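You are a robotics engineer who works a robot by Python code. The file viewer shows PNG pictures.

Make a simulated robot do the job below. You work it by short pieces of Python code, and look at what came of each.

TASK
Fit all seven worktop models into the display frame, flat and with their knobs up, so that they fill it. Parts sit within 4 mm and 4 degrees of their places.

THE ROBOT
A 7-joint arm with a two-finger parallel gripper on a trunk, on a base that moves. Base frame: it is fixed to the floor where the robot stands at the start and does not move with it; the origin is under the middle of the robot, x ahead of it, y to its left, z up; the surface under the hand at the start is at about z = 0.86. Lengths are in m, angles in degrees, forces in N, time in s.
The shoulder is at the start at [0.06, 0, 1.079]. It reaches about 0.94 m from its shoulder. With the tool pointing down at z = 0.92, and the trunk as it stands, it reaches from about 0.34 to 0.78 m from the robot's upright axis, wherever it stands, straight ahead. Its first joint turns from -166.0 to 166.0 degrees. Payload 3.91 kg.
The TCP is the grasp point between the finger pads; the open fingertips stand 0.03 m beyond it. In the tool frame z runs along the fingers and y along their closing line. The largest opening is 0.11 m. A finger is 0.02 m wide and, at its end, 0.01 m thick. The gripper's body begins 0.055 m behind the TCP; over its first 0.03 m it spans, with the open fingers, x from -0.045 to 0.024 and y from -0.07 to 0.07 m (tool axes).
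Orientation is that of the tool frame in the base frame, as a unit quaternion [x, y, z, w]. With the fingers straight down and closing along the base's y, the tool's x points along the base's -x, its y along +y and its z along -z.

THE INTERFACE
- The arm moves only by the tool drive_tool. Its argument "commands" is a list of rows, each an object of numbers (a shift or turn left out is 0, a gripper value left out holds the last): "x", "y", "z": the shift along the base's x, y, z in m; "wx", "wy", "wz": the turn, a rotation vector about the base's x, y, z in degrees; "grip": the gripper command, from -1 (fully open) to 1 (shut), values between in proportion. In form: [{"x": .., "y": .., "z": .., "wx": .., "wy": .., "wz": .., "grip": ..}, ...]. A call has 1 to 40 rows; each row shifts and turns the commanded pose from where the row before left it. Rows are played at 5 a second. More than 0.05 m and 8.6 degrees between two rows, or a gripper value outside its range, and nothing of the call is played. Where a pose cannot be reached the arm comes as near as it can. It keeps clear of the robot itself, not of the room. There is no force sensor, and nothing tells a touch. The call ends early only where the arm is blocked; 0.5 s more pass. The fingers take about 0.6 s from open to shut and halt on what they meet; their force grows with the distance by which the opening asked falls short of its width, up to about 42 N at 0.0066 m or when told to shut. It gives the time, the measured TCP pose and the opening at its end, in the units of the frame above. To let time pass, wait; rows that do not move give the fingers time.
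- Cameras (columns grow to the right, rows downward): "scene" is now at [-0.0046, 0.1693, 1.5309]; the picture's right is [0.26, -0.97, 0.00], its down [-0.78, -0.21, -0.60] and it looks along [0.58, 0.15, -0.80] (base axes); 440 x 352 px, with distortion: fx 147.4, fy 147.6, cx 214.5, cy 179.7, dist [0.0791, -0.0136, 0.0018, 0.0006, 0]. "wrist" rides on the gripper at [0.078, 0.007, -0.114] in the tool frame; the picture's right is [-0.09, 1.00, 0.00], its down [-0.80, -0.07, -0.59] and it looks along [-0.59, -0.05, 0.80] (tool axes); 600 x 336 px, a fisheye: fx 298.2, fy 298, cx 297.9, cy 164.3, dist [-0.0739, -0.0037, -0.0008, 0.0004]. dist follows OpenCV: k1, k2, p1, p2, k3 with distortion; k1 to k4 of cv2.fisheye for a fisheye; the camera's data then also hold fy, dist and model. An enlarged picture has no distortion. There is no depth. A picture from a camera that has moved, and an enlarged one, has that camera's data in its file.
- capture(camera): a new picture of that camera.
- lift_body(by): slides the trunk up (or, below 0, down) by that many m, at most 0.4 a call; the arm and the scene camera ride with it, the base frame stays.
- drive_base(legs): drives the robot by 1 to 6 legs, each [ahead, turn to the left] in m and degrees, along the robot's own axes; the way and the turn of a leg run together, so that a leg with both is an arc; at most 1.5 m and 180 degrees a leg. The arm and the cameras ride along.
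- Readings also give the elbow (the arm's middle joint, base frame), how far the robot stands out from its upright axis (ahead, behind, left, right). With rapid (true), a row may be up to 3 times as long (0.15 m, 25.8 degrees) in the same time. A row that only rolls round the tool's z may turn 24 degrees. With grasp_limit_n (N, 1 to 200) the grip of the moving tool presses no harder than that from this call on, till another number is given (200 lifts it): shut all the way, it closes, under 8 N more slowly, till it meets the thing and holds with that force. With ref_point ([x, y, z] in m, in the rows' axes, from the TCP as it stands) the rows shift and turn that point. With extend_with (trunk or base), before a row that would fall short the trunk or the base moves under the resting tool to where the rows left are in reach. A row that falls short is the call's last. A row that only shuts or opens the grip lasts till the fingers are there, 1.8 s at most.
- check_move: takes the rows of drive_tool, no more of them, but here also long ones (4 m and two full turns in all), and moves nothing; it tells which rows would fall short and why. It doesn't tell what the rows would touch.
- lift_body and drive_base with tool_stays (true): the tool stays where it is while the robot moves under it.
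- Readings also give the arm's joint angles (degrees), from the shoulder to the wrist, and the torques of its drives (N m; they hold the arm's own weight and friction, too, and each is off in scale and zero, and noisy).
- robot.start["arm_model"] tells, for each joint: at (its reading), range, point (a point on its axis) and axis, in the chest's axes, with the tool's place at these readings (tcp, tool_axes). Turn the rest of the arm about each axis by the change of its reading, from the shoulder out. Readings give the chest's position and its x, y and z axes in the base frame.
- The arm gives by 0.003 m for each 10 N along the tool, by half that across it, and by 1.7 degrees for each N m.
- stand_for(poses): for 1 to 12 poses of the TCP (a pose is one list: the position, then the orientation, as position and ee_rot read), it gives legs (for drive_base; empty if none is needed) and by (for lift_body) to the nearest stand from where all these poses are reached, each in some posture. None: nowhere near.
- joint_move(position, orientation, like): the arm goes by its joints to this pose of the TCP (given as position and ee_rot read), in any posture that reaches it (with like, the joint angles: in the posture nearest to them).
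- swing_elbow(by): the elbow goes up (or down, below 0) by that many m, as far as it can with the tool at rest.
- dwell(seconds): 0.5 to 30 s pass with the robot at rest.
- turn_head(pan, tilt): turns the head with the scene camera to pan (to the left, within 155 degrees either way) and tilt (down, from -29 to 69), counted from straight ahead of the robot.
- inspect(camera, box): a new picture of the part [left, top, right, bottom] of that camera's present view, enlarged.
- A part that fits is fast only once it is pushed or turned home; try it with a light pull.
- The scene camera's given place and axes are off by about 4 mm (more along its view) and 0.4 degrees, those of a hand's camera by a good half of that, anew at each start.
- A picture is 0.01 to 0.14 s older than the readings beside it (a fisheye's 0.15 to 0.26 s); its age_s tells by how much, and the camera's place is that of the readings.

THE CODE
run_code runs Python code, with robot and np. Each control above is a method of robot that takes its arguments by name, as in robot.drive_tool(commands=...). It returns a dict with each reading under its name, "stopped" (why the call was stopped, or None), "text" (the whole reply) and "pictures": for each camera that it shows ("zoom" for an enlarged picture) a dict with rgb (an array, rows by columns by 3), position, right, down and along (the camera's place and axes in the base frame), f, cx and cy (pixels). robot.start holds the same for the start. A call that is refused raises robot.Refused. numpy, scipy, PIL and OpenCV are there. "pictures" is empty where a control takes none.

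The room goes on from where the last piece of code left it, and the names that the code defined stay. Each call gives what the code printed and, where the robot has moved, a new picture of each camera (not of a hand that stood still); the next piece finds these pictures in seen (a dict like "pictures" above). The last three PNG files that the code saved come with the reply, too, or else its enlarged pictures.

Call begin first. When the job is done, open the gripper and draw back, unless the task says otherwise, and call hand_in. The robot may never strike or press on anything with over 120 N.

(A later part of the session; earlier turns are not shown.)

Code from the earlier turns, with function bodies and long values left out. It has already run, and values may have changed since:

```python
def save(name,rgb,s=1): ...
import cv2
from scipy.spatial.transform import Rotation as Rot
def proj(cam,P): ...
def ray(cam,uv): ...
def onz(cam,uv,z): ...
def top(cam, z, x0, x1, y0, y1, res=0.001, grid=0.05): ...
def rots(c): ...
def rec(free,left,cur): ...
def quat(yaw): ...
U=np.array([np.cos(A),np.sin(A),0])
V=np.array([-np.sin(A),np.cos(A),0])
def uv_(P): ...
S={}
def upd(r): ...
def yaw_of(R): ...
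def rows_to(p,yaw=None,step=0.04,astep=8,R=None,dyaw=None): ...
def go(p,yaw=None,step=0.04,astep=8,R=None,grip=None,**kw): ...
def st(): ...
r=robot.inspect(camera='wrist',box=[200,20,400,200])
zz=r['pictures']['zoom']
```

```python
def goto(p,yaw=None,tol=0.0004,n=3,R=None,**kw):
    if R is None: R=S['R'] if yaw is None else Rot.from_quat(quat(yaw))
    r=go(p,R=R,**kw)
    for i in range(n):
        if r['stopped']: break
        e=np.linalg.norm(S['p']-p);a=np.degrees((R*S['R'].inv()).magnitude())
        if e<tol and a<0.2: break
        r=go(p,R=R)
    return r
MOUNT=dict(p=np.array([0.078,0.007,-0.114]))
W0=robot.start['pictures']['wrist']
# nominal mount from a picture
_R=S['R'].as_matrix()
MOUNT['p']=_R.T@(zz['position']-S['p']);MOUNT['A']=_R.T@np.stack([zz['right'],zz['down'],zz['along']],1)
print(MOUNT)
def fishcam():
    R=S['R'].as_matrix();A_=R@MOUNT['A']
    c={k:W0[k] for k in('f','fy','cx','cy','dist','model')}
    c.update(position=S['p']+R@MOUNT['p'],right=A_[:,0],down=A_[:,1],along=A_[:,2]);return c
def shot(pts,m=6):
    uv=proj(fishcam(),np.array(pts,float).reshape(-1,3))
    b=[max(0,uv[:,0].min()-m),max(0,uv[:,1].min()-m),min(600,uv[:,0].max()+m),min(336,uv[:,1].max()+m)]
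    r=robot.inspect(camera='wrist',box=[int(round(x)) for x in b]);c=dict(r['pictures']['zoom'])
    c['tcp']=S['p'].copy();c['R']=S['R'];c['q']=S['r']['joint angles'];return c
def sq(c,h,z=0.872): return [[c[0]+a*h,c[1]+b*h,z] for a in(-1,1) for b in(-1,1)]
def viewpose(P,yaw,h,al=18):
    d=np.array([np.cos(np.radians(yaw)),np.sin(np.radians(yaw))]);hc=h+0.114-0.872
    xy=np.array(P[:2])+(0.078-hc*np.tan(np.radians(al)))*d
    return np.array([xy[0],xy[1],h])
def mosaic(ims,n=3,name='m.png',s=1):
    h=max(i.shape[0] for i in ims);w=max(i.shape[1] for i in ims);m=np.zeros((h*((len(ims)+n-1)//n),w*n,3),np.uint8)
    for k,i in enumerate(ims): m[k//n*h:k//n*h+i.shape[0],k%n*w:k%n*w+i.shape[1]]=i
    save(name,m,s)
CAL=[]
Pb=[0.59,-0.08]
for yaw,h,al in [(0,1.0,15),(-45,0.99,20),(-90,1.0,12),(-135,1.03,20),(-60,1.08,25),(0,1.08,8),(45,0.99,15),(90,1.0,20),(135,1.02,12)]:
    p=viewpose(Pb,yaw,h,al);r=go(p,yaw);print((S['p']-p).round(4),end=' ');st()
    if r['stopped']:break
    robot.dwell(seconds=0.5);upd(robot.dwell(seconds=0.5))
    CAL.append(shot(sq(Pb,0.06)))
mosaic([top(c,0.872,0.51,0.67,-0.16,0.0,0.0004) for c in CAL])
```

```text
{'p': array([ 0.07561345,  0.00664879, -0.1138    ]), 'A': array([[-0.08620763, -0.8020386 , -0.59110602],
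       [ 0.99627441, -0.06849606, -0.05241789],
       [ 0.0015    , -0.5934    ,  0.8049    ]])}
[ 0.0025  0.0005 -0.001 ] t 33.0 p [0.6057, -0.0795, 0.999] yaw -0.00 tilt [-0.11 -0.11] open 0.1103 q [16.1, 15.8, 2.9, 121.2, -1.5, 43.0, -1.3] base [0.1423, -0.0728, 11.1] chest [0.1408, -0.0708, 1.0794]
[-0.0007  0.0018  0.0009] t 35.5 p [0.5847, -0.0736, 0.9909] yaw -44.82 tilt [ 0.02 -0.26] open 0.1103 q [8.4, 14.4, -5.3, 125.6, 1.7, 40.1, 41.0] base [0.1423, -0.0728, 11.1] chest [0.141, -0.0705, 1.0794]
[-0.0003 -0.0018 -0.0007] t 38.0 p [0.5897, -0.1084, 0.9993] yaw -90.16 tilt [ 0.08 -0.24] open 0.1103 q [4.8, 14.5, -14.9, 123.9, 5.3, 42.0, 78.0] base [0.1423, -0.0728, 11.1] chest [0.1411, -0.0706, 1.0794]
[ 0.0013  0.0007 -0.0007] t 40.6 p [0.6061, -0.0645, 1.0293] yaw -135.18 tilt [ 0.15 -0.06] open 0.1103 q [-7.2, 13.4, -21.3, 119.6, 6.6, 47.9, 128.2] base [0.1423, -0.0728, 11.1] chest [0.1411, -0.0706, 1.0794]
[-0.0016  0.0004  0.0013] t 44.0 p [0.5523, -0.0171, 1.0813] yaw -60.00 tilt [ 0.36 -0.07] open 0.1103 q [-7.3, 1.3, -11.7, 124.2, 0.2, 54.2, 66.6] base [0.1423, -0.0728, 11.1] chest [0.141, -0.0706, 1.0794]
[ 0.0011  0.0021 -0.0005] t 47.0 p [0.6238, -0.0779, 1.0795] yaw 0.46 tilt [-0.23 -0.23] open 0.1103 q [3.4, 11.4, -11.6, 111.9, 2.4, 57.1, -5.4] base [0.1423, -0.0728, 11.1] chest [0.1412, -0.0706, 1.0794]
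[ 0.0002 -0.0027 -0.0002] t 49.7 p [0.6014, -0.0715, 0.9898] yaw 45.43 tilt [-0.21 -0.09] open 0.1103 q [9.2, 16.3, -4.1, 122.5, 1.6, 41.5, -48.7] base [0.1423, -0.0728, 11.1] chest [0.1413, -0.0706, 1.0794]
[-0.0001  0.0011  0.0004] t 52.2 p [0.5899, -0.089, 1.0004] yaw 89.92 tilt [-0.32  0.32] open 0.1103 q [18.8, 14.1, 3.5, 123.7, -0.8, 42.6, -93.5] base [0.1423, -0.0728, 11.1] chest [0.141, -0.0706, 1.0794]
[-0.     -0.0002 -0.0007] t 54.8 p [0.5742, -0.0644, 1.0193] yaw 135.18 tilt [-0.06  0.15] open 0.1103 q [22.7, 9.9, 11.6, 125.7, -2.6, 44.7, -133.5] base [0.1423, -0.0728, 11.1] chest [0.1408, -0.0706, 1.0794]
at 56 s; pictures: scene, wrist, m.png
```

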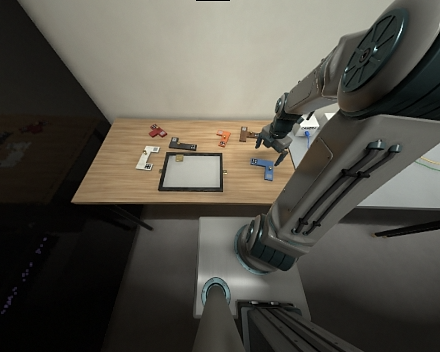

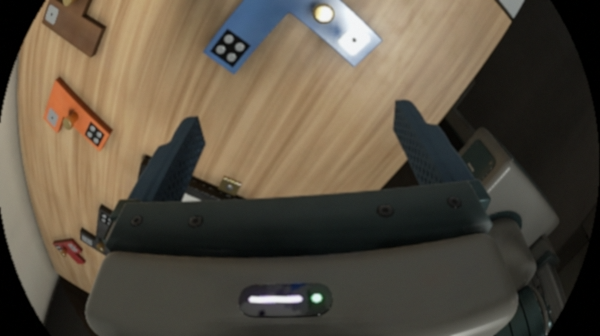

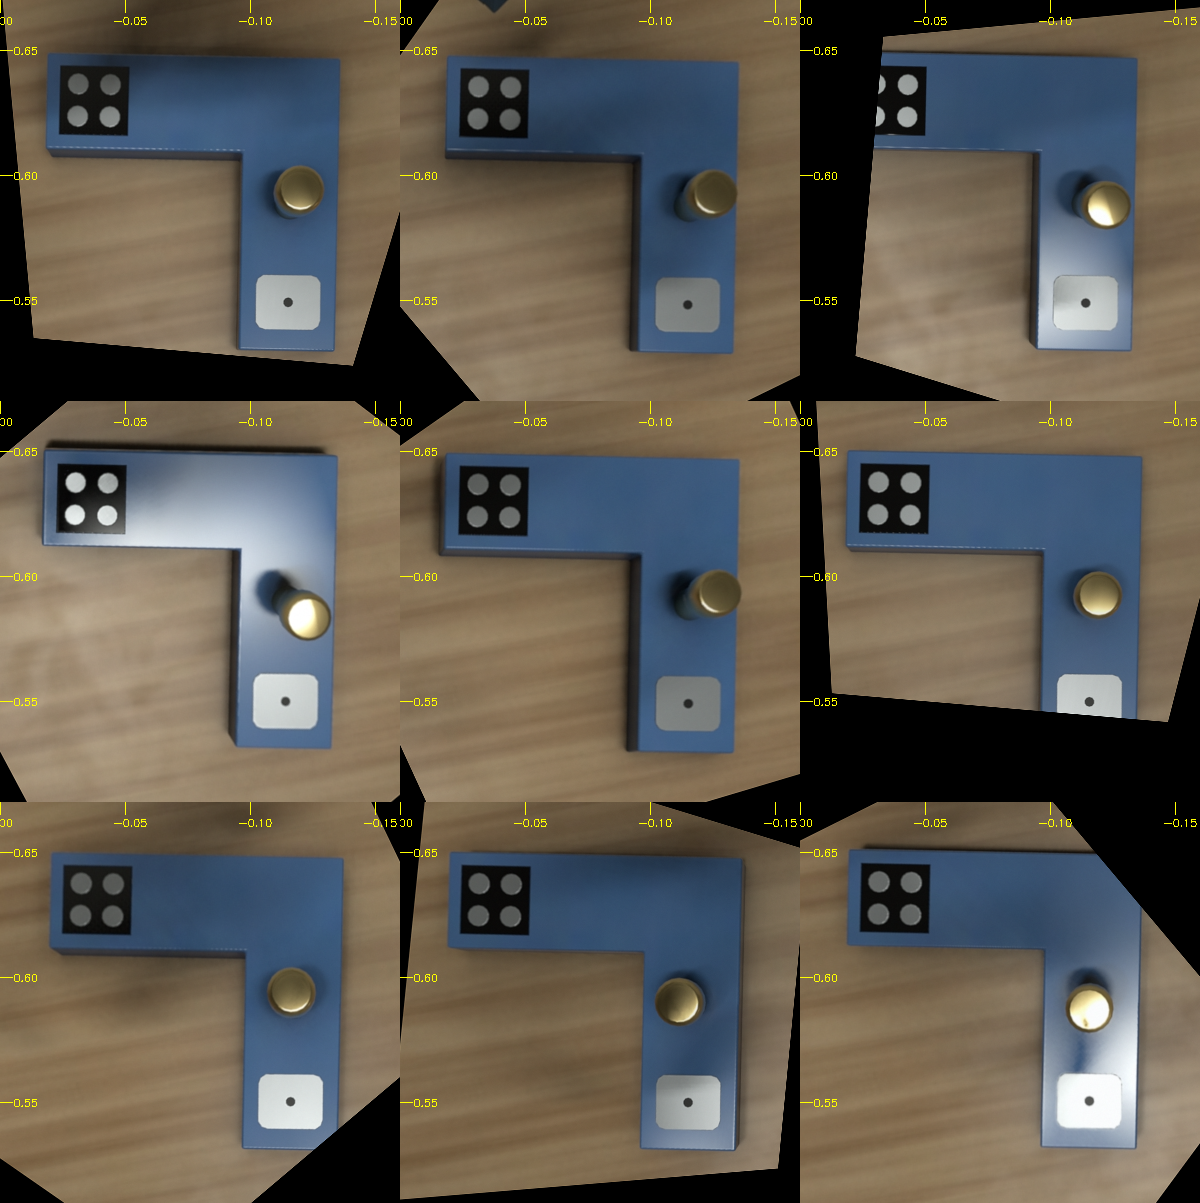

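```python
from scipy.optimize import least_squares
from scipy import ndimage as ndi
for c in CAL:
    R=c['R'].as_matrix();print((R.T@(c['position']-c['tcp'])).round(4),(R.T@c['along']).round(4),(c['tcp']).round(4),c['f'],c['rgb'].shape)
MOUNT['p']=np.mean([c['R'].as_matrix().T@(c['position']-c['tcp']) for c in CAL],0)
MOUNT['A']=Rot.from_matrix([c['R'].as_matrix().T@np.stack([c['right'],c['down'],c['along']],1) for c in CAL]).mean().as_matrix()
def blob(c,xy,z,rad,dark,search=0.003,res=0.0001):
    h=rad+search+0.002
    im=top(c,z,xy[0]-h,xy[0]+h,xy[1]-h,xy[1]+h,res,0).astype(float).mean(2)
    n=int(rad*1.45/res);yy,xx=np.mgrid[-n:n+1,-n:n+1];rr=np.hypot(xx,yy)*res
    T=np.clip((rad-rr)/0.0004,-1,1).astype(np.float32)*(-1 if dark else 1)
    m=cv2.matchTemplate(im.astype(np.float32),T,cv2.TM_CCOEFF_NORMED)
    i,j=np.unravel_index(m.argmax(),m.shape)
    if i in(0,m.shape[0]-1) or j in (0,m.shape[1]-1): return None,0
    di=0.5*(m[i-1,j]-m[i+1,j])/(m[i-1,j]-2*m[i,j]+m[i+1,j]);dj=0.5*(m[i,j-1]-m[i,j+1])/(m[i,j-1]-2*m[i,j]+m[i,j+1])
    P=np.array([xy[0]+h-(i+di+n)*res,xy[1]+h-(j+dj+n)*res,z])
    return P,m[i,j]
F0=[(0.5492,-0.1152,0.0019,True),(0.6365,-0.0312,0.0042,False),(0.6363,-0.0442,0.0042,False),(0.6235,-0.031,0.0042,False),(0.6233,-0.044,0.0042,False)]
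obs=[]
for k,c in enumerate(CAL):
    o=[]
    for j,(x,y,rad,dk) in enumerate(F0):
        P,s=blob(c,(x,y),0.872,rad,dk)
        if s>0.85: obs.append((k,j,proj(c,P)))
        o.append((None if P is None else (P[:2]*1000).round(1).tolist(),round(float(s),2)))
    print(o)
def corr(c,x):
    A_=np.stack([c['right'],c['down'],c['along']],1)
    u,_,vt=np.linalg.svd(A_);A_=u@vt
    B=A_@Rot.from_rotvec(x[3:6]).as_matrix();d=dict(c)
    d.update(position=c['position']+A_@x[:3],right=B[:,0],down=B[:,1],along=B[:,2]);return d
def res_(x):
    cs=[corr(c,x) for c in CAL];P=x[6:].reshape(-1,3)
    out=[(onz(cs[k],uv,P[j,2])-P[j])[:2]*1000 for k,j,uv in obs]
    return np.concatenate(out+[x[:3]/0.003*0.3,x[3:6]/np.radians(0.3)*0.3])
x0=np.r_[np.zeros(6),np.array([[f[0],f[1],0.872] for f in F0]).ravel()]
s=least_squares(res_,x0,x_scale=0.001);print(s.x[:3]*1000,np.degrees(s.x[3:6]));print(s.x[6:].reshape(-1,3).round(4));print('rms',np.sqrt(np.mean(s.fun**2)),'before',np.sqrt(np.mean(res_(x0)**2)))
for k in range(len(CAL)): print(k,np.mean([s.fun[2*i:2*i+2] for i,o in enumerate(obs) if o[0]==k],0).round(2))
XC=s.x[:6].copy()
print(np.sqrt(np.diag(np.linalg.inv(s.jac.T@s.jac)))[:9]*0.3*1000)
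```

```text
[ 0.0772  0.0086 -0.1137] [-0.5915 -0.0532  0.8046] [ 0.6056 -0.0796  0.999 ] 910.7 (600, 600, 3)
[ 0.0769  0.006  -0.1115] [-0.5932 -0.0522  0.8033] [ 0.5849 -0.0738  0.991 ] 696.4 (600, 600, 3)
[ 0.0786  0.0062 -0.1137] [-0.5934 -0.048   0.8035] [ 0.5898 -0.1085  0.9993] 898.9 (600, 600, 3)
[ 0.0774  0.0066 -0.1144] [-0.5933 -0.0521  0.8032] [ 0.606  -0.0646  1.029 ] 813.5 (600, 600, 3)
[ 0.0756  0.0067 -0.1139] [-0.5921 -0.0509  0.8043] [ 0.5525 -0.0172  1.081 ] 1108.2 (600, 600, 3)
[ 0.076   0.005  -0.1152] [-0.5916 -0.0509  0.8045] [ 0.6233 -0.0778  1.0794] 1157.7 (600, 600, 3)
[ 0.0775  0.0061 -0.1136] [-0.5936 -0.0524  0.8031] [ 0.6011 -0.0714  0.9903] 674.1 (600, 600, 3)
[ 0.0783  0.0064 -0.1128] [-0.5953 -0.0524  0.8018] [ 0.5901 -0.0891  1.0003] 935.4 (600, 600, 3)
[ 0.0789  0.0078 -0.1147] [-0.5923 -0.0524  0.804 ] [ 0.5745 -0.0645  1.019 ] 744.7 (600, 600, 3)
[([549.3, -115.1], 0.99), ([636.5, -31.1], 0.99), ([636.3, -44.0], 0.99), ([623.7, -30.9], 0.99), ([623.4, -43.8], 0.99)]
[([548.3, -114.9], 0.99), ([635.5, -31.2], 1.0), ([635.2, -44.1], 1.0), ([622.7, -31.0], 1.0), ([622.4, -43.8], 1.0)]
[([549.0, -114.1], 0.99), ([636.3, -32.8], 0.47), ([636.3, -43.0], 0.99), ([623.5, -32.1], 0.57), ([623.4, -42.7], 0.99)]
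[([550.0, -114.1], 0.99), ([637.6, -30.1], 0.99), ([637.3, -43.0], 0.98), ([624.6, -29.8], 0.97), ([624.3, -42.7], 0.94)]
[([549.1, -115.1], 0.99), ([636.8, -31.0], 0.99), ([636.5, -43.9], 0.99), ([623.9, -30.8], 1.0), ([623.6, -43.7], 1.0)]
[([549.9, -115.6], 0.99), ([637.7, -31.3], 1.0), ([637.5, -44.2], 1.0), ([624.8, -31.0], 1.0), ([624.5, -43.9], 1.0)]
[([550.3, -116.0], 0.99), ([637.6, -32.3], 0.99), ([637.4, -45.2], 0.99), ([624.8, -32.1], 0.99), ([624.5, -44.9], 0.99)]
[([550.0, -115.0], 0.99), ([637.5, -31.6], 0.99), ([637.2, -44.4], 0.99), ([624.6, -31.2], 0.99), ([624.3, -44.1], 0.99)]
[([550.6, -115.6], 1.0), ([638.2, -31.5], 0.99), ([638.0, -44.4], 0.99), ([625.3, -31.2], 0.99), ([625.1, -44.1], 0.99)]
[1.67978884 2.55083183 0.11403957] [ 0.43625341 -0.1301388  -0.26105081]
[[ 0.5497 -0.1152  0.8715]
 [ 0.6375 -0.0306  0.871 ]
 [ 0.6372 -0.0435  0.871 ]
 [ 0.6245 -0.0304  0.8711]
 [ 0.6242 -0.0433  0.8711]]
rms 0.3149566356739062 before 0.8100627184812805
0 [0.01 0.47]
1 [-0.5  -0.32]
2 [-0.06  0.2 ]
3 [0.19 0.02]
4 [-0.05 -0.01]
5 [ 0.21 -0.09]
6 [ 0.45 -0.22]
7 [-0.47  0.46]
8 [ 0.19 -0.42]
[0.35183053 1.74770202 2.33067487 1.19054684 1.23259744 1.62394077
 0.14744124 0.15522498 2.91659095]
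at 56 s; pictures: none, as the robot has not moved
```

```python
CAL0=CAL
def fromtcp(c):
    R=c['R'].as_matrix();B=R@MOUNT['A'];d=dict(c);d.update(position=c['tcp']+R@MOUNT['p'],right=B[:,0],down=B[:,1],along=B[:,2]);return d
CAL=[fromtcp(c) for c in CAL0]
s2=least_squares(res_,x0,x_scale=0.001);print(s2.x[:3]*1000,np.degrees(s2.x[3:6]));print('rms tcp-based',np.sqrt(np.mean(s2.fun**2)))
CAL=CAL0
print(MOUNT)
def tool_from_cam(c):
    A_=np.stack([c['right'],c['down'],c['along']],1);R=Rot.from_matrix(A_@MOUNT['A'].T)
    return c['position']-R.apply(MOUNT['p']),R
def rep():
    r=upd(robot.dwell(seconds=0.5));c=robot.capture(camera='wrist')['pictures']['wrist'];p,R=tool_from_cam(c)
    print('read',(S['p']*1000).round(1),'%.2f'%yaw_of(S['R']),'cam',(p*1000).round(1),'%.2f'%yaw_of(R),np.degrees(R.as_matrix()[:2,2]).round(2),r['chest position'])
    return c
rep();rep()
for d in [dict(x=0.01),dict(x=0.01),dict(y=0.01),dict(y=0.01),dict(z=-0.01),dict(z=-0.01),dict(x=0.001),dict(x=0.001),dict(y=-0.001),dict(y=-0.001),dict(x=-0.022,y=-0.018,z=0.02)]:
    robot.drive_tool(commands=[d]);print(d,end=' ');rep()
```

```text
[ 2.25365671 -0.29330874 -4.17842702] [-0.48286038 -0.16813362 -0.48846072]
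rms tcp-based 0.4945840632889
{'p': array([ 0.07739092,  0.00661074, -0.1137326 ]), 'A': array([[-8.73891064e-02, -8.00500654e-01, -5.92926511e-01],
       [ 9.96174123e-01, -7.05287430e-02, -5.16024515e-02],
       [-5.10565340e-04, -5.95167539e-01,  8.03601481e-01]])}
read [ 574.5  -64.5 1019. ] 135.18 cam [ 574.9  -66.4 1019.9] 135.14 [-0.02  0.14] [0.1411, -0.0706, 1.0794]
read [ 574.5  -64.5 1019. ] 135.18 cam [ 574.9  -66.4 1019.9] 135.14 [-0.01  0.14] [0.1411, -0.0706, 1.0794]
{'x': 0.01} read [ 584.9  -65.6 1019.2] 135.18 cam [ 584.6  -64.7 1019.6] 135.23 [-0.    0.14] [0.1411, -0.0706, 1.0794]
{'x': 0.01} read [ 595.3  -66.1 1020.7] 135.18 cam [ 594.7  -66.4 1021.3] 135.09 [-0.07  0.11] [0.1411, -0.0706, 1.0794]
{'y': 0.01} read [ 593.8  -54.5 1018.8] 135.18 cam [ 595.8  -56.1 1018.7] 135.15 [0.04 0.07] [0.1411, -0.0706, 1.0794]
{'y': 0.01} read [ 594.6  -44.6 1019.7] 135.18 cam [ 595.4  -45.6 1020.5] 135.11 [0.03 0.04] [0.1411, -0.0706, 1.0794]
{'z': -0.01} read [ 595.1  -44.6 1010.8] 135.18 cam [ 595.2  -44.2 1009.9] 135.11 [-0.01  0.1 ] [0.1411, -0.0706, 1.0794]
{'z': -0.01} read [ 593.9  -44.8 1001.1] 135.18 cam [ 594.   -45.6 1000.5] 135.09 [0.04 0.18] [0.141, -0.0706, 1.0794]
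{'x': 0.001} read [ 595.9  -44.1 1000.3] 135.18 cam [ 596.4  -43.5 1000.4] 135.14 [0.05 0.15] [0.1411, -0.0706, 1.0794]
{'x': 0.001} read [ 597.8  -44.2 1000.2] 135.18 cam [ 598.3  -46.  1000.5] 135.11 [0.02 0.12] [0.1411, -0.0706, 1.0794]
{'y': -0.001} read [597.9 -46.7 999.2] 135.18 cam [597.5 -46.4 999.8] 135.09 [0.06 0.19] [0.1411, -0.0706, 1.0794]
{'y': -0.001} read [ 596.7  -46.8 1000.3] 135.18 cam [598.4 -47.6 999.7] 135.15 [-0.    0.12] [0.1411, -0.0706, 1.0794]
{'x': -0.022, 'y': -0.018, 'z': 0.02} read [ 576.2  -63.7 1019.3] 135.18 cam [ 575.7  -64.2 1019.6] 135.16 [0.03 0.14] [0.1411, -0.0706, 1.0794]
at 69 s; pictures: scene, wrist
```

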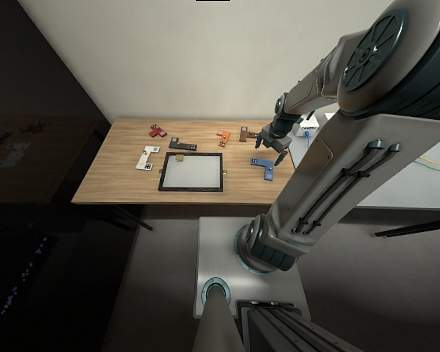

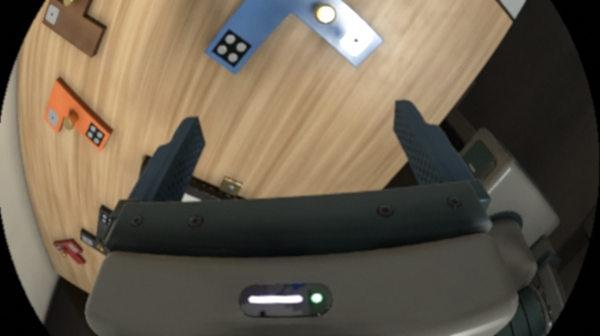

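```python
E={'p':np.array([0.5753,-0.0648,1.0197]),'R':Rot.from_quat(quat(135.16))}
E['R']=Rot.from_rotvec([np.radians(0.13),0,0])*E['R']
print(np.degrees(E['R'].as_matrix()[:2,2]))
def fuse(p,R,g=0.2,gr=0.3):
    if np.linalg.norm(p-E['p'])>0.004: g=0.8;print('est jump',((p-E['p'])*1000).round(1))
    E['p']=E['p']+g*(p-E['p']);E['R']=Rot.from_rotvec(gr*(R*E['R'].inv()).as_rotvec())*E['R']
def go(p=None,yaw=None,step=0.03,astep=8,R=None,grip=None,d=None,dyaw=None,f=True,ease=True,**kw):
    if d is not None: p=E['p']+np.array(d,float)
    if p is None: p=E['p']
    p=np.array(p,float)
    if R is None: R=E['R'] if yaw is None else Rot.from_quat(quat(yaw))
    if dyaw is not None: R=Rot.from_euler('z',dyaw,degrees=True)*R
    dd=p-E['p'];w=(R*E['R'].inv()).as_rotvec(degrees=True)
    n=int(max(1,np.ceil(np.linalg.norm(dd)/step),np.ceil(np.linalg.norm(w)/astep)))
    fr=np.ones(n)
    if ease and n>=3: fr=np.r_[0.33,0.67,np.ones(n-2),0.67,0.33]
    fr/=fr.sum()
    rows=[dict(zip(('x','y','z','wx','wy','wz'),map(float,np.r_[dd,w]*a))) for a in fr]
    if grip is not None: rows[0]['grip']=grip
    for i in range(0,len(rows),40):
        r=upd(robot.drive_tool(commands=rows[i:i+40],**kw))
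        if r['stopped']:
            E['p']=S['p'].copy();E['R']=S['R'];raise RuntimeError('stopped: '+str(r['stopped']))
    E['p']=p.copy();E['R']=R
    r=upd(robot.dwell(seconds=0.5));S['fresh']=True
    if f: fuse(S['p'],S['R'])
    return r
def fishcam():
    R=E['R'].as_matrix();A_=R@MOUNT['A']
    c={k:W0[k] for k in('f','fy','cx','cy','dist','model')}
    c.update(position=E['p']+R@MOUNT['p'],right=A_[:,0],down=A_[:,1],along=A_[:,2]);return c
def shot(pts=None,m=6,box=None):
    if box is None:
        uv=proj(fishcam(),np.array(pts,float).reshape(-1,3))
        box=[max(0,uv[:,0].min()-m),max(0,uv[:,1].min()-m),min(600,uv[:,0].max()+m),min(336,uv[:,1].max()+m)]
    r=robot.inspect(camera='wrist',box=[int(round(x)) for x in box]);c=dict(r['pictures']['zoom'])
    if S.get('fresh'): fuse(*tool_from_cam(c));S['fresh']=False
    c['tcp']=S['p'].copy();c['R']=S['R'];c['q']=S['r']['joint angles'];c['Ep']=E['p'].copy();c['ER']=E['R'];return c
def est(c,x=None):
    # camera from the filtered tool pose, with the mount correction
    R=c['ER'].as_matrix();B=R@MOUNT['A'];d=dict(c);d.update(position=c['Ep']+R@MOUNT['p'],right=B[:,0],down=B[:,1],along=B[:,2])
    return corr(d,XC if x is None else x)
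FC=np.array([0.505,0.27])
FV=[]
go([0.56,0.05,1.08],60)
for yaw,h,al in [(10,1.13,20),(55,1.13,22),(100,1.13,24),(150,1.15,22),(-35,1.13,22),(-80,1.15,22)]:
    p=viewpose(FC,yaw,h,al)
    if yaw==-35: go(yaw=60)
    r=go(p,yaw);st()
    FV.append(shot([[0.505+a*0.125*U[0]+b*0.17*V[0],0.27+a*0.125*U[1]+b*0.17*V[1],0.872] for a in(-1,0,1) for b in(-1,0,1)]))
mosaic([top(est(c),0.875,0.34,0.68,0.07,0.47,0.0007) for c in FV],2)
```

```text
[-6.21202086e-18  1.29999888e-01]
t 75.2 p [0.4493, 0.2601, 1.1289] yaw 10.10 tilt [-0.01  0.11] open 0.1103 q [-16.4, 6.1, 26.7, 110.5, -3.0, 64.1, 45.2] base [0.1423, -0.0728, 11.1] chest [0.141, -0.0705, 1.0794]
t 78.0 p [0.4632, 0.211, 1.1291] yaw 54.92 tilt [-0.05 -0.15] open 0.1103 q [-10.0, 1.5, 25.2, 115.4, -0.7, 63.2, -8.4] base [0.1423, -0.0728, 11.1] chest [0.141, -0.0706, 1.0794]
t 80.5 p [0.5215, 0.1853, 1.131] yaw 99.98 tilt [0.07 0.09] open 0.1103 q [-4.6, 5.6, 23.1, 110.8, -2.4, 64.1, -60.3] base [0.1423, -0.0728, 11.1] chest [0.141, -0.0705, 1.0794]
t 83.1 p [0.5758, 0.2297, 1.1482] yaw 149.98 tilt [-0.22  0.06] open 0.1103 q [-3.3, 16.1, 28.5, 95.4, -7.7, 70.7, -105.5] base [0.1423, -0.0728, 11.1] chest [0.141, -0.0705, 1.0794]
t 90.4 p [0.444, 0.3126, 1.1301] yaw -34.91 tilt [ 0.18 -0.18] open 0.1103 q [-36.2, 11.2, 11.0, 103.3, -2.6, 65.8, 94.0] base [0.1423, -0.0728, 11.1] chest [0.141, -0.0705, 1.0794]
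t 92.8 p [0.4901, 0.3487, 1.1493] yaw -79.70 tilt [-0.16 -0.01] open 0.1103 q [-40.2, 18.4, 4.3, 89.8, -1.2, 71.9, 135.4] base [0.1423, -0.0728, 11.1] chest [0.141, -0.0705, 1.0794]
at 93 s; pictures: scene, wrist, m.png
```

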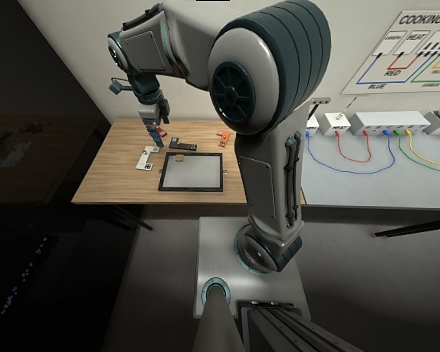

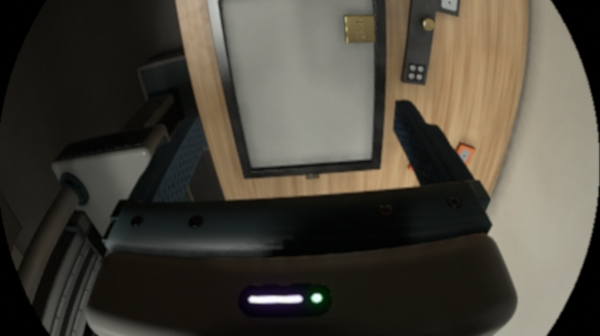

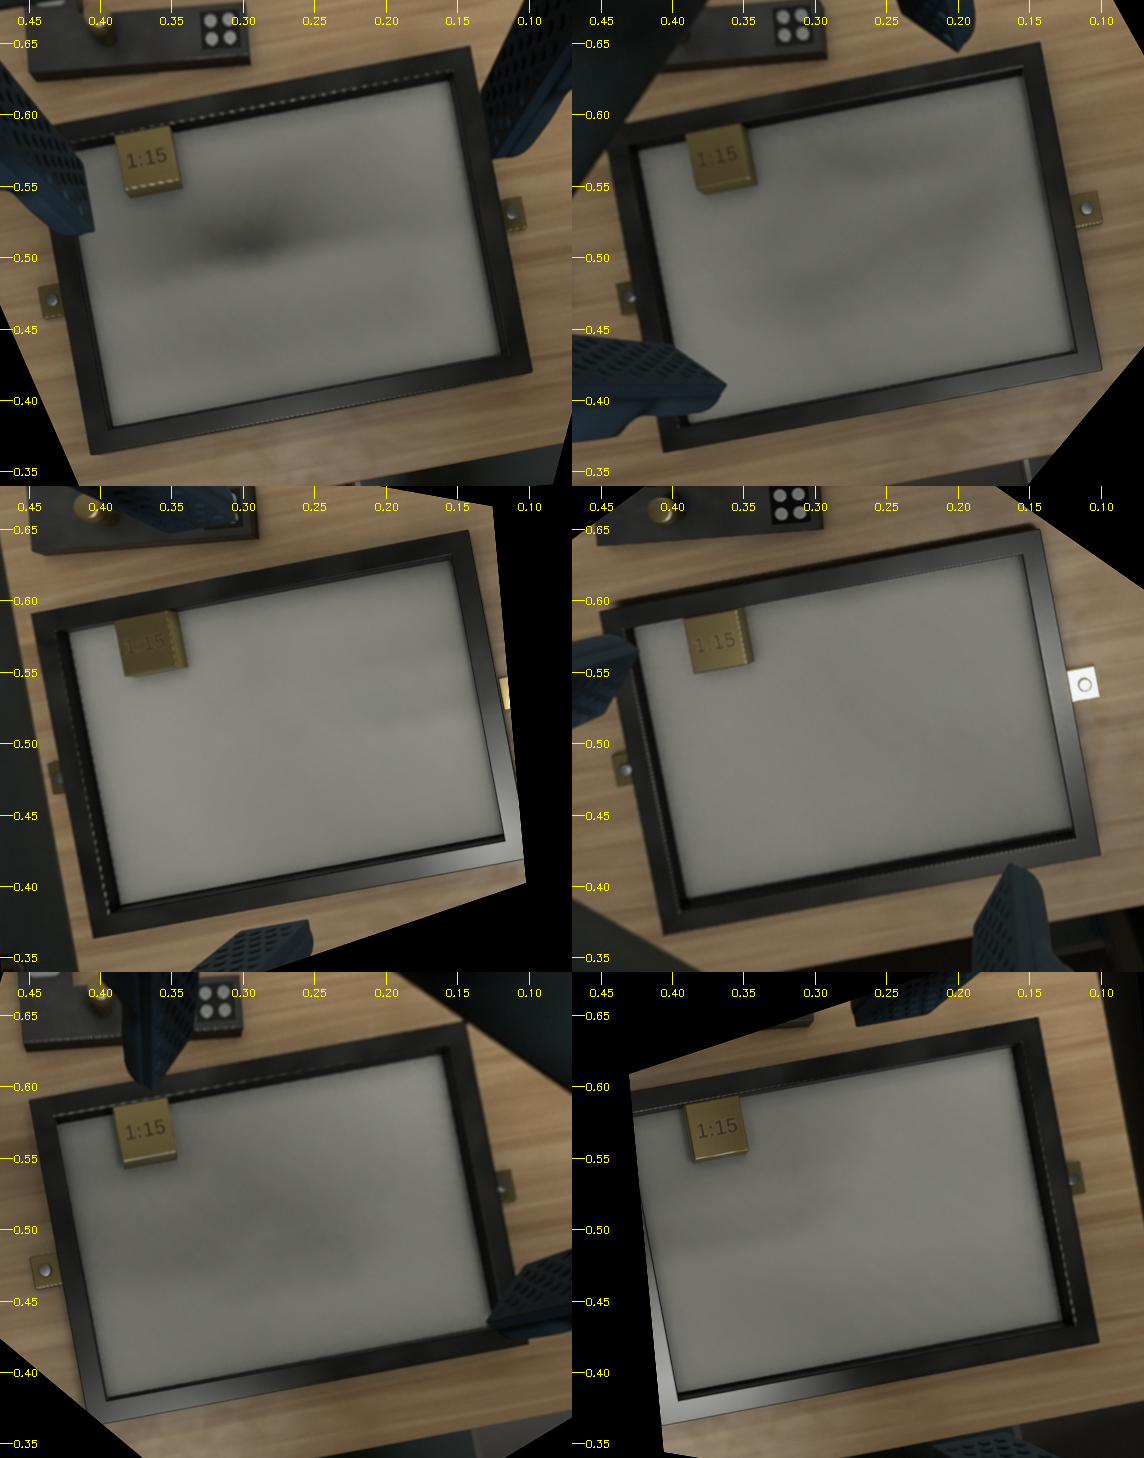

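```python
def samp(c,P):
    uv=proj(c,P).astype(np.float32);sh=uv.shape[:-1];uv=uv.reshape(-1,uv.shape[-2],2)
    if 'f32' not in c: c['f32']=np.ascontiguousarray(c['rgb']).astype(np.float32)
    return cv2.remap(c['f32'],uv[...,0],uv[...,1],cv2.INTER_LINEAR,borderMode=cv2.BORDER_CONSTANT,borderValue=(np.nan,)*3).reshape(sh+(3,))
def R2(t): t=np.radians(t);return np.array([[np.cos(t),-np.sin(t)],[np.sin(t),np.cos(t)]])
# frame params: cx,cy,theta, a(half inner along u), b(half inner along v), rim, ztop, zfloor, ztable
FP=np.array([0.5055,0.2748,10.5,0.1005,0.1405,0.015,0.875,0.863,0.859])
def frame_edges(c,FP,sr=0.003,sp=0.005):
    out=[];Rm=R2(FP[2]);cam=Rm.T@(c['position'][:2]-FP[:2])
    for ax in (0,1):
        for sg in(-1,1):
            for outer in(0,1):
                h=FP[3+ax]+outer*FP[5];L=FP[4-ax]+outer*FP[5]-0.012
                if outer: zi=8 if sg*cam[ax]>h else 6
                else: zi=7 if sg*cam[ax]<h else 6
                ts=np.arange(-L,L,sp)
                if outer and ax==1: ts=ts[np.abs(ts)>0.02]
                if not outer and ax==0 and sg==1: ts=ts[(ts<0.05)|(ts>0.112)]
                ss=np.arange(-sr-0.0015,sr+0.0015,0.0001)
                q=np.zeros((3,len(ts),len(ss),2));q[...,ax]=sg*(h+ss*(1 if outer else -1));q[...,1-ax]=ts[None,:,None]+np.array([-0.001,0,0.001])[:,None,None]
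                P=np.concatenate([q@Rm.T+FP[:2],np.full(q.shape[:-1]+(1,),FP[zi])],-1)
                I=samp(c,P).mean(0)  # ss increasing = from dark rim to bright
                for i in range(len(ts)):
                    pr=I[i]
                    if np.isnan(pr).any(): continue
                    g=ndi.gaussian_filter1d(pr[:,0],3,order=1);j=15+g[15:-15].argmax()
                    if j<=15 or j>=len(ss)-16: continue
                    lo=pr[j-14:j-8].mean(0);hi=pr[j+8:j+14].mean(0)
                    if hi[0]-lo[0]<25 or lo[2]>lo[0]+6 or lo[0]>lo[2]*1.35+8: continue
                    if outer and not hi[0]>hi[2]*1.25: continue
                    if not outer and not (hi[0]<hi[2]*1.25 and hi[2]<hi[0]*1.05): continue
                    out.append((ax,sg,outer,zi,*proj(c,P[1,i,j])))
    return np.array(out).reshape(-1,6)
def frame_res(c,FP,e):
    if len(e)==0: return np.zeros(0)
    ax=e[:,0].astype(int);P=onz(c,e[:,4:6],FP[e[:,3].astype(int)])
    q=(P[:,:2]-FP[:2])@R2(FP[2])
    return (e[:,1]*q[np.arange(len(e)),ax]-FP[3+ax]-e[:,2]*FP[5])*1000
def nudge(c,x):
    d=dict(c);Q=Rot.from_rotvec(x[3:6]);d.update(position=c['position']+x[:3],right=Q.apply(c['right']),down=Q.apply(c['down']),along=Q.apply(c['along']));return d
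def avg(c):
    t=fromtcp(c);d=dict(c);d['position']=(t['position']+c['position'])/2;return d
CALa=[avg(c) for c in CAL0]
nv=len(FV);nc=len(CALa)
def resj(x):
    xc=x[:6];F=x[6:15];P=x[15:30].reshape(-1,3);N=x[30:].reshape(-1,6)
    o=[xc[:3]/0.002,xc[3:]/np.radians(0.25),(N[:,:3]/0.00045).ravel(),(N[:,3:]/np.radians(0.05)).ravel()]
    for k,c in enumerate(FV):
        r=frame_res(nudge(est(c,xc),N[k]),F,EG[k])/0.6;o.append(np.sign(r)*np.sqrt(np.log1p(r*r*4)/4))
    cs=[nudge(corr(c,xc),N[nv+k]) for k,c in enumerate(CALa)]
    o+=[(onz(cs[k],uv,P[j,2])-P[j])[:2]/0.0001 for k,j,uv in obs]
    return np.concatenate(o)
x=np.r_[XC,FP,s.x[6:],np.zeros(6*(nv+nc))]
for it in range(2):
    EG=[frame_edges(nudge(est(c,x[:6]),x[30+6*k:36+6*k]),x[6:15],sr=0.004 if it==0 else 0.0015) for k,c in enumerate(FV)]
    sc=np.full(len(x),0.001);sc[8]=0.1
    sj=least_squares(resj,x,x_scale=sc,max_nfev=15);x=sj.x
    print([len(e) for e in EG],x[:3]*1000,np.degrees(x[3:6]));print(x[6:15].round(4));print(x[15:30].reshape(-1,3).round(4))
for k,c in enumerate(FV):
    r=frame_res(nudge(est(c,x[:6]),x[30+6*k:36+6*k]),x[6:15],EG[k]);e=EG[k]
    print(k,(x[30+6*k:33+6*k]*1000).round(2),np.degrees(x[33+6*k:36+6*k]).round(2),[round(float(np.median(r[m])),2) if (m:=(e[:,0]==a)&(e[:,1]==g)&(e[:,2]==o)).any() else None for a in(0,1) for g in(-1,1) for o in(0,1)])
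print((np.sqrt(np.diag(np.linalg.inv(sj.jac.T@sj.jac)))[:18]*1000).round(2))
XC=x[:6].copy();FP=x[6:15].copy();BL=x[15:30].reshape(-1,3).copy()
```

```text
[315, 310, 299, 240, 330, 258] [ 0.6062673  -1.24326512 -1.00822032] [-0.39024729 -0.00195951  0.03979406]
[ 0.5063  0.2749 10.4528  0.0998  0.1397  0.0159  0.8792  0.8702  0.8503]
[[ 0.5495 -0.1149  0.8719]
 [ 0.6375 -0.0306  0.8716]
 [ 0.6372 -0.0436  0.8716]
 [ 0.6245 -0.0304  0.8716]
 [ 0.6242 -0.0433  0.8716]]
[317, 281, 251, 185, 278, 207] [ 0.49808211 -1.3754746  -1.0989016 ] [-0.41473422  0.00394762  0.07931794]
[ 0.5062  0.2749 10.415   0.0999  0.1398  0.0156  0.8795  0.8702  0.8501]
[[ 0.5495 -0.1149  0.8718]
 [ 0.6375 -0.0306  0.8715]
 [ 0.6372 -0.0436  0.8715]
 [ 0.6245 -0.0304  0.8715]
 [ 0.6243 -0.0433  0.8715]]
0 [-0.34  0.33  0.34] [ 0.03 -0.04  0.02] [-0.27, 0.08, -0.13, -0.11, -0.02, 0.07, 0.07, 0.06]
1 [ 0.01 -0.09 -0.49] [-0.01  0.05 -0.03] [-1.46, 0.1, 0.16, -0.03, 0.33, -0.26, 0.1, -0.1]
2 [0.52 0.1  0.08] [ 0.   -0.03 -0.01] [None, 0.04, -0.06, 0.05, -0.02, -1.26, -0.22, 0.23]
3 [-0.2  -0.22 -0.22] [-0.01  0.02  0.02] [None, -0.0, 0.04, None, -0.06, 0.08, 0.1, -0.07]
4 [ 0.3  -0.08  0.61] [-0.04 -0.03 -0.01] [None, -0.02, 0.11, -0.07, -0.02, -0.01, 0.17, -0.34]
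5 [-0.29 -0.05 -0.33] [0.02 0.04 0.  ] [None, 0.03, -0.07, 0.04, -0.16, 0.18, None, None]
[3.5000e-01 1.2300e+00 1.6200e+00 7.8000e-01 1.5900e+00 2.2200e+00
 2.4000e-01 2.5000e-01 1.5308e+02 2.8000e-01 3.9000e-01 1.1000e-01
 2.2800e+00 2.2800e+00 3.6200e+00 2.7000e-01 2.8000e-01 2.2600e+00]
at 93 s; pictures: none, as the robot has not moved
```

```python
def fw(u,v,z=0.872,F=None):
    F=FP if F is None else F
    return np.r_[R2(F[2])@[u,v]+F[:2],z]
C1=fw(0.1,-0.14)
CV=[]
for yaw,h,al in [(-35,0.96,35),(10,0.96,38),(-80,0.96,38),(-35,0.96,10),(60,0.96,35),(140,0.96,35)]:
    p=viewpose(C1,yaw,h,al);go(p,yaw);st()
    CV.append(shot(sq(C1,0.025)))
mosaic([np.clip((c['rgb']/255.)**0.6*255,0,255).astype(np.uint8) for c in CV],3)
```

```text
t 95.9 p [0.5808, 0.1913, 0.9596] yaw -35.17 tilt [-0.26  0.32] open 0.1103 q [-15.1, 25.8, 8.5, 113.8, -5.0, 40.8, 72.8] base [0.1423, -0.0728, 11.1] chest [0.1411, -0.0705, 1.0797]
t 98.4 p [0.55, 0.1413, 0.9606] yaw 9.87 tilt [0.34 0.03] open 0.1103 q [-2.9, 20.5, 18.4, 123.9, -10.7, 36.6, 29.9] base [0.1423, -0.0728, 11.1] chest [0.1411, -0.0705, 1.0797]
t 102.1 p [0.6176, 0.2353, 0.9608] yaw -79.70 tilt [-0.16 -0.01] open 0.1103 q [-27.2, 32.0, -4.1, 102.3, 3.0, 46.1, 112.4] base [0.1423, -0.0728, 11.1] chest [0.1411, -0.0705, 1.0797]
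t 104.6 p [0.6646, 0.1289, 0.9609] yaw -34.91 tilt [0. 0.] open 0.1103 q [-5.7, 30.9, 7.0, 104.4, -5.2, 45.0, 61.3] base [0.1423, -0.0728, 11.1] chest [0.1411, -0.0705, 1.0794]
t 108.3 p [0.6, 0.1014, 0.9609] yaw 59.85 tilt [ 0.16 -0.04] open 0.1103 q [15.0, 25.7, 31.2, 118.7, -20.4, 40.6, -19.5] base [0.1423, -0.0728, 11.1] chest [0.1411, -0.0706, 1.0798]
t 111.7 p [0.6791, 0.1145, 0.9613] yaw 140.01 tilt [-0.19 -0.18] open 0.1103 q [24.8, 40.7, 46.9, 102.4, -36.4, 53.6, -90.9] base [0.1423, -0.0728, 11.1] chest [0.1411, -0.0706, 1.0798]
at 112 s; pictures: scene, wrist, m.png
```

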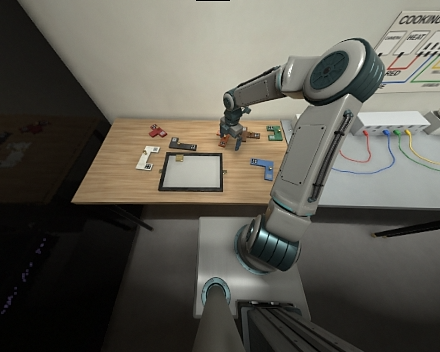

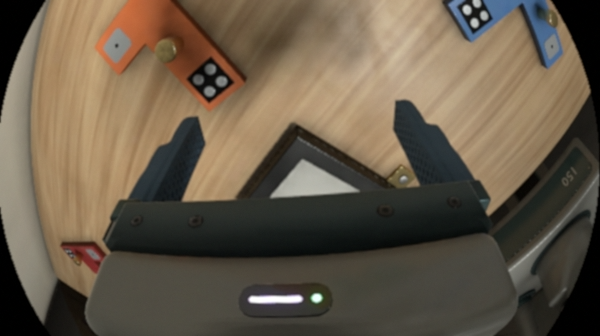

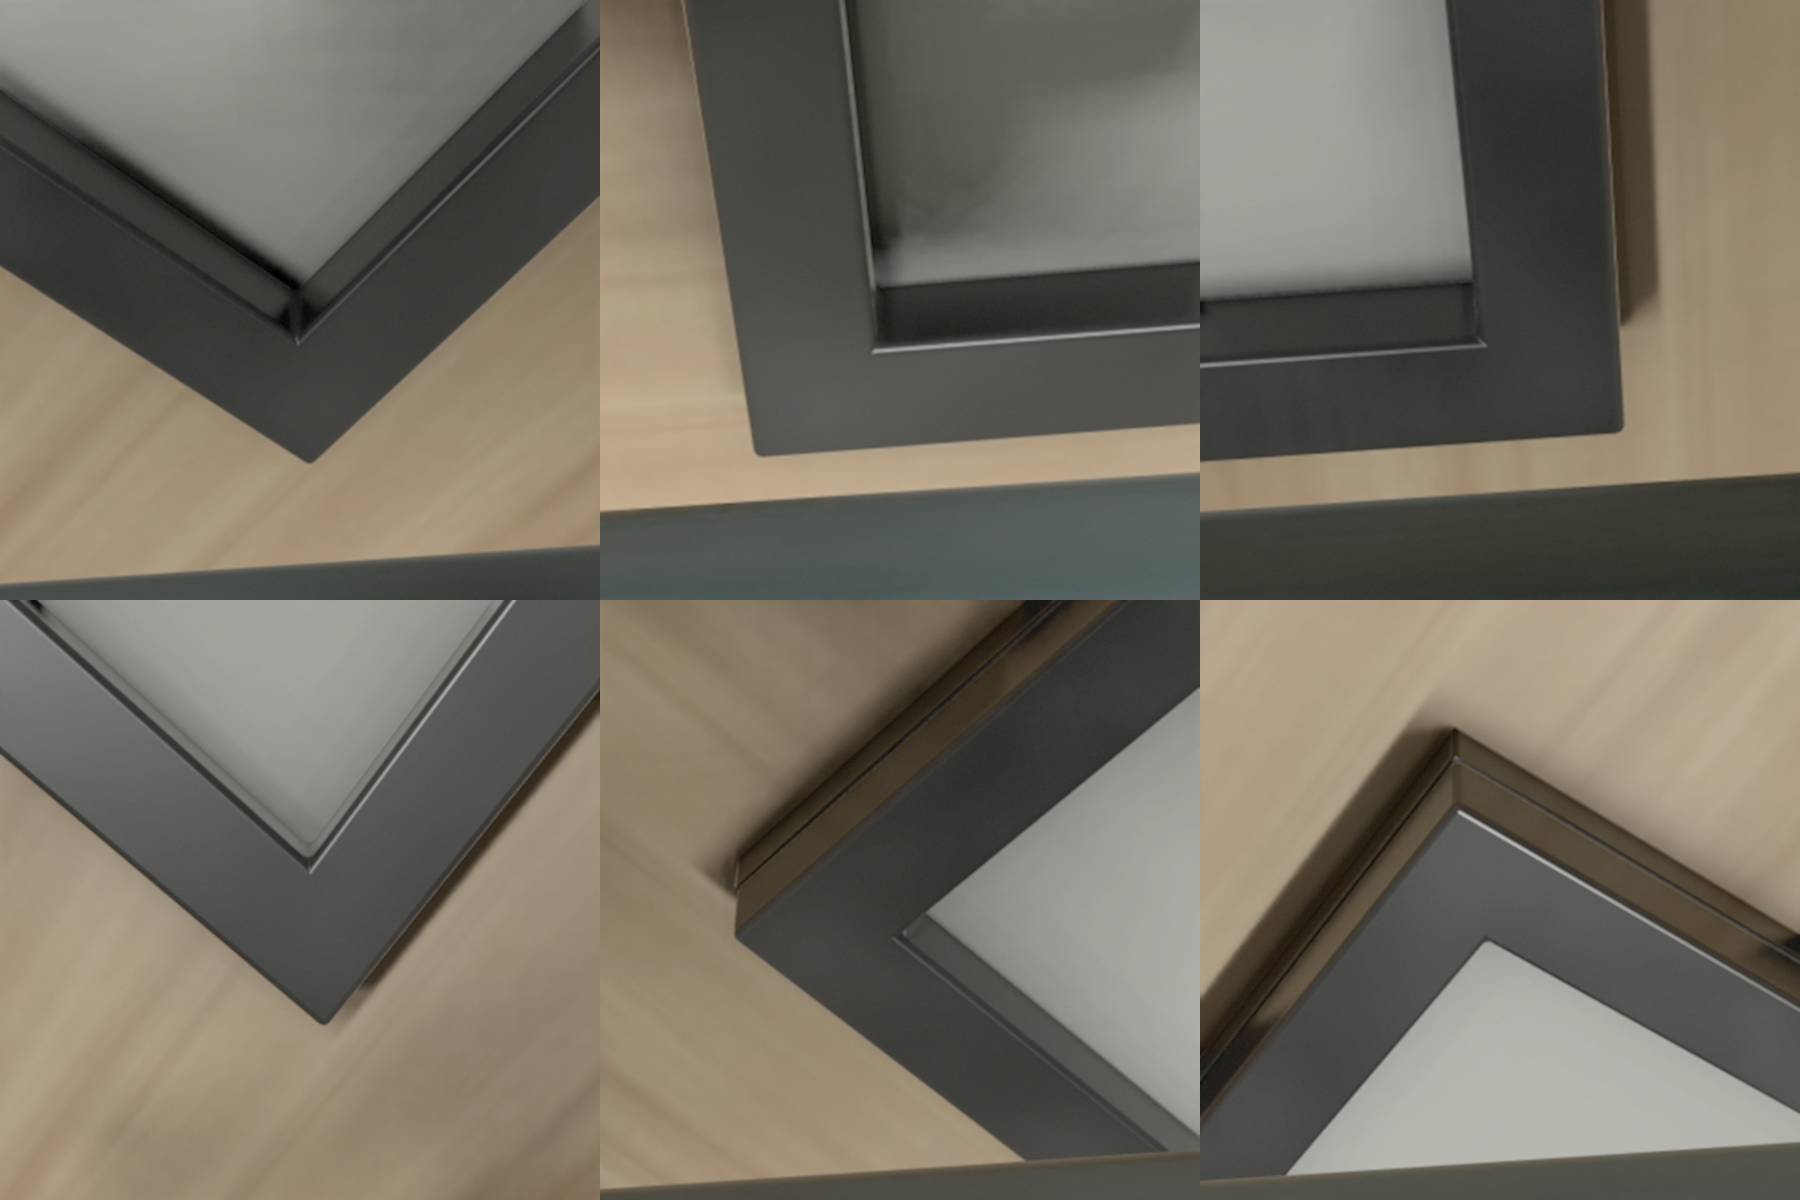

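```python
CO={'ot':{0:(310,464),1:(156,456),2:(423,432),3:(325,425),4:(135,336),5:(258,207)},
    'it':{0:(298,339),1:(276,350),2:(282,343),3:(311,267),4:(303,335),5:(286,339)},
    'ib':{0:(299,286),1:(278,287),2:(272,281),3:(313,236)},
    'ob':{4:(137,255),5:(254,130)},'seam':{4:(137,287),5:(256,160)}}
def tri(cs,uvs):
    M=np.zeros((3,3));b=np.zeros(3)
    for c,uv in zip(cs,uvs):
        d=ray(c,uv);Q=np.eye(3)-np.outer(d,d);M+=Q;b+=Q@c['position']
    P=np.linalg.solve(M,b)
    return P,[round(float(np.linalg.norm(np.cross(P-c['position'],ray(c,uv))))*1000,2) for c,uv in zip(cs,uvs)]
for n,o in CO.items():
    P,e=tri([est(CV[k]) for k in o],list(o.values()));print(n,P.round(4),((P[:2]-FP[:2])@R2(FP[2])).round(4),e)
def cpts(F,zs):
    return {'ot':fw(F[3]+F[5],-F[4]-F[5],F[6],F),'it':fw(F[3],-F[4],F[6],F),'ib':fw(F[3],-F[4],F[7],F),'ob':fw(F[3]+F[5],-F[4]-F[5],F[8],F),'seam':fw(F[3]+F[5],-F[4]-F[5],zs,F)}
n0=len(x)
def resk(y):
    o=[resj(y[:n0])];N=y[n0:n0+36].reshape(-1,6);pts=cpts(y[6:15],y[-1])
    o+=[(N[:,:3]/0.00045).ravel(),(N[:,3:]/np.radians(0.05)).ravel()]
    cs=[nudge(est(c,y[:6]),N[k]) for k,c in enumerate(CV)]
    for n,ob in CO.items():
        for k,uv in ob.items(): o.append((proj(cs[k],pts[n])-uv)/2.0)
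    return np.concatenate(o)
y=np.r_[x,np.zeros(36),0.866];sc=np.full(len(y),0.001);sc[8]=0.1
sk=least_squares(resk,y,x_scale=sc,max_nfev=15);y=sk.x
print(y[:3]*1000,np.degrees(y[3:6]));print(y[6:15].round(4),y[-1]);print(y[15:30].reshape(-1,3).round(4));print((y[n0:n0+36].reshape(-1,6)[:,:3]*1000).round(2));print(sk.fun[-40:].round(1))
print((np.sqrt(np.diag(np.linalg.inv(sk.jac.T@sk.jac)))[:18]*1000).round(2))
```

```text
ot [0.648  0.1432 0.8774] [ 0.1156 -0.1551] [0.32, 1.08, 0.68, 1.38, 0.87, 0.37]
it [0.6303 0.1555 0.8776] [ 0.1005 -0.1398] [0.52, 1.21, 0.93, 1.32, 1.19, 0.41]
ib [0.6291 0.1567 0.8681] [ 0.0995 -0.1384] [0.86, 1.7, 0.75, 1.53]
ob [0.6484 0.1432 0.8571] [ 0.1161 -0.1552] [0.79, 0.79]
seam [0.6481 0.1433 0.865 ] [ 0.1158 -0.1551] [0.61, 0.61]
[ 0.19722368 -0.81004431 -0.7799528 ] [-0.34659713  0.10061162 -0.01909836]
[ 0.5059  0.2751 10.5445  0.1003  0.1402  0.0154  0.8786  0.8687  0.8591] 0.8670660434886404
[[ 0.5497 -0.1148  0.8726]
 [ 0.6373 -0.0307  0.8723]
 [ 0.637  -0.0436  0.8723]
 [ 0.6244 -0.0304  0.8723]
 [ 0.6241 -0.0434  0.8723]]
[[ 0.53 -0.59  0.43]
 [-0.1   0.45 -0.1 ]
 [ 0.53 -0.01 -0.02]
 [-0.2  -1.04  0.05]
 [ 0.55  0.72  0.5 ]
 [-0.27 -0.05  0.21]]
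[ 0.8 -0.8  0.6  0.4 -0.4  0.1  0.3 -0.3 -0.7  0.5 -0.8 -0.8  0.1 -1.7
  1.  -2.5 -1.6 -2.1 -0.4 -3.7 -1.7  0.3  0.1  1.5 -1.1  3.8 -1.   2.1
  2.6  2.1 -1.1  4.8  2.   0.2  0.9 -0.1  0.5  0.3  0.1 -0.3]
[2.600e-01 1.210e+00 1.610e+00 7.400e-01 1.020e+00 1.280e+00 2.100e-01
 2.100e-01 8.436e+01 1.400e-01 1.900e-01 7.000e-02 2.060e+00 2.060e+00
 2.100e+00 2.200e-01 2.400e-01 2.160e+00]
at 112 s; pictures: none, as the robot has not moved
```

```python
XC=y[:6].copy();FP=y[6:15].copy();BL=y[15:30].reshape(-1,3).copy()
Ncal=y[30:n0].reshape(-1,6)[nv:]
CB=[nudge(corr(c,XC),Ncal[k]) for k,c in enumerate(CALa)]
hob=BL[1:].mean(0);sink=BL[0];dv=hob-sink;cell=np.linalg.norm(dv[:2])/2/2**.5;th=np.degrees(np.arctan2(dv[1],dv[0]))-45
print(cell,th,np.linalg.norm(BL[1]-BL[2]),np.linalg.norm(BL[1]-BL[3]))
def topl(c,z,o,th,u0,u1,v0,v1,res=0.0002,gam=1):
    us=np.arange(u1,u0,-res);vs=np.arange(v1,v0,-res);Uu,Vv=np.meshgrid(us,vs,indexing='ij')
    P=np.stack([Uu,Vv],-1)@R2(th).T+np.array(o[:2]);P=np.concatenate([P,np.full(Uu.shape+(1,),z)],-1)
    uv=proj(c,P).astype(np.float32);im=cv2.remap(np.ascontiguousarray(c['rgb']).astype(np.uint8),uv[...,0],uv[...,1],cv2.INTER_CUBIC)
    if gam!=1: im=((im/255.)**gam*255).astype(np.uint8)
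    return im
import matplotlib
```

```text
0.03970917364008348 -1.1418508484602015 0.012924073638842105 0.012931183044411784
Traceback (most recent call last):
  File "code18", line 13, in <module>
    import matplotlib
ModuleNotFoundError: No module named 'matplotlib'
at 112 s; pictures: none, as the robot has not moved
```

```python
def prof(c,z,o,th,a,b,n,sr=0.004):
    ss=np.arange(-sr,sr,0.0001);ts=np.linspace(0,1,15)
    q=np.array(a)+ts[:,None,None]*(np.array(b)-np.array(a))+ss[None,:,None]*np.array(n)
    P=np.concatenate([q@R2(th).T+np.array(o[:2]),np.full(q.shape[:2]+(1,),z)],-1)
    return ss,samp(c,P).mean(0)
ed={'u-':((-0.019,-0.01),(-0.019,0.01),(-1,0)),'v-':((0.06,-0.019),(0.09,-0.019),(0,-1)),'u+':((0.0985,0.0),(0.0985,0.08),(1,0)),'v+':((0.07,0.0985),(0.09,0.0985),(0,1)),'in_u':((0.0605,0.04),(0.0605,0.08),(-1,0)),'in_v':((0,0.019),(0.03,0.019),(0,1))}
for n,(a,b,nn) in ed.items():
    o=[]
    for c in CB:
        cam=R2(th).T@(c['position'][:2]-sink[:2]);far=(cam-np.array(a))@np.array(nn)<0
        ss,p=prof(c,0.8723,sink,th,a,b,nn)
        if np.isnan(p).any() or not far: o.append(None);continue
        g=ndi.gaussian_filter1d(p[:,0]-p[:,2],2,order=1);o.append(round(float((np.array(a)@np.array(nn)+ss[g.argmax()])*1000),1))
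    print(n,o)
kn=sink[:2]+R2(th)@[cell,0]
ims=[topl(CB[k],z,kn,th,-0.02,0.02,-0.02,0.02,0.00015,0.7) for z in(0.8723,0.894,0.898,0.902) for k in(1,3,4,7)]
for im in ims: cv2.circle(im,(133,133),60,(255,0,0),1);cv2.circle(im,(133,133),2,(255,0,0),1)
mosaic(ims,4)
```

```text
u- [None, 19.4, 19.2, 18.9, None, None, None, 19.2, 19.0]
v- [19.1, 18.9, 19.0, 18.9, 18.9, 19.2, 19.2, None, None]
u+ [98.3, 98.3, 98.5, None, 98.3, 98.4, 98.2, 98.4, None]
v+ [98.5, None, None, None, None, 98.6, 98.2, 98.1, 98.3]
in_u [None, None, None, -60.2, None, None, None, None, -60.1]
in_v [None, None, None, None, None, None, 19.2, 19.0, 19.4]
at 112 s; pictures: m.png
```

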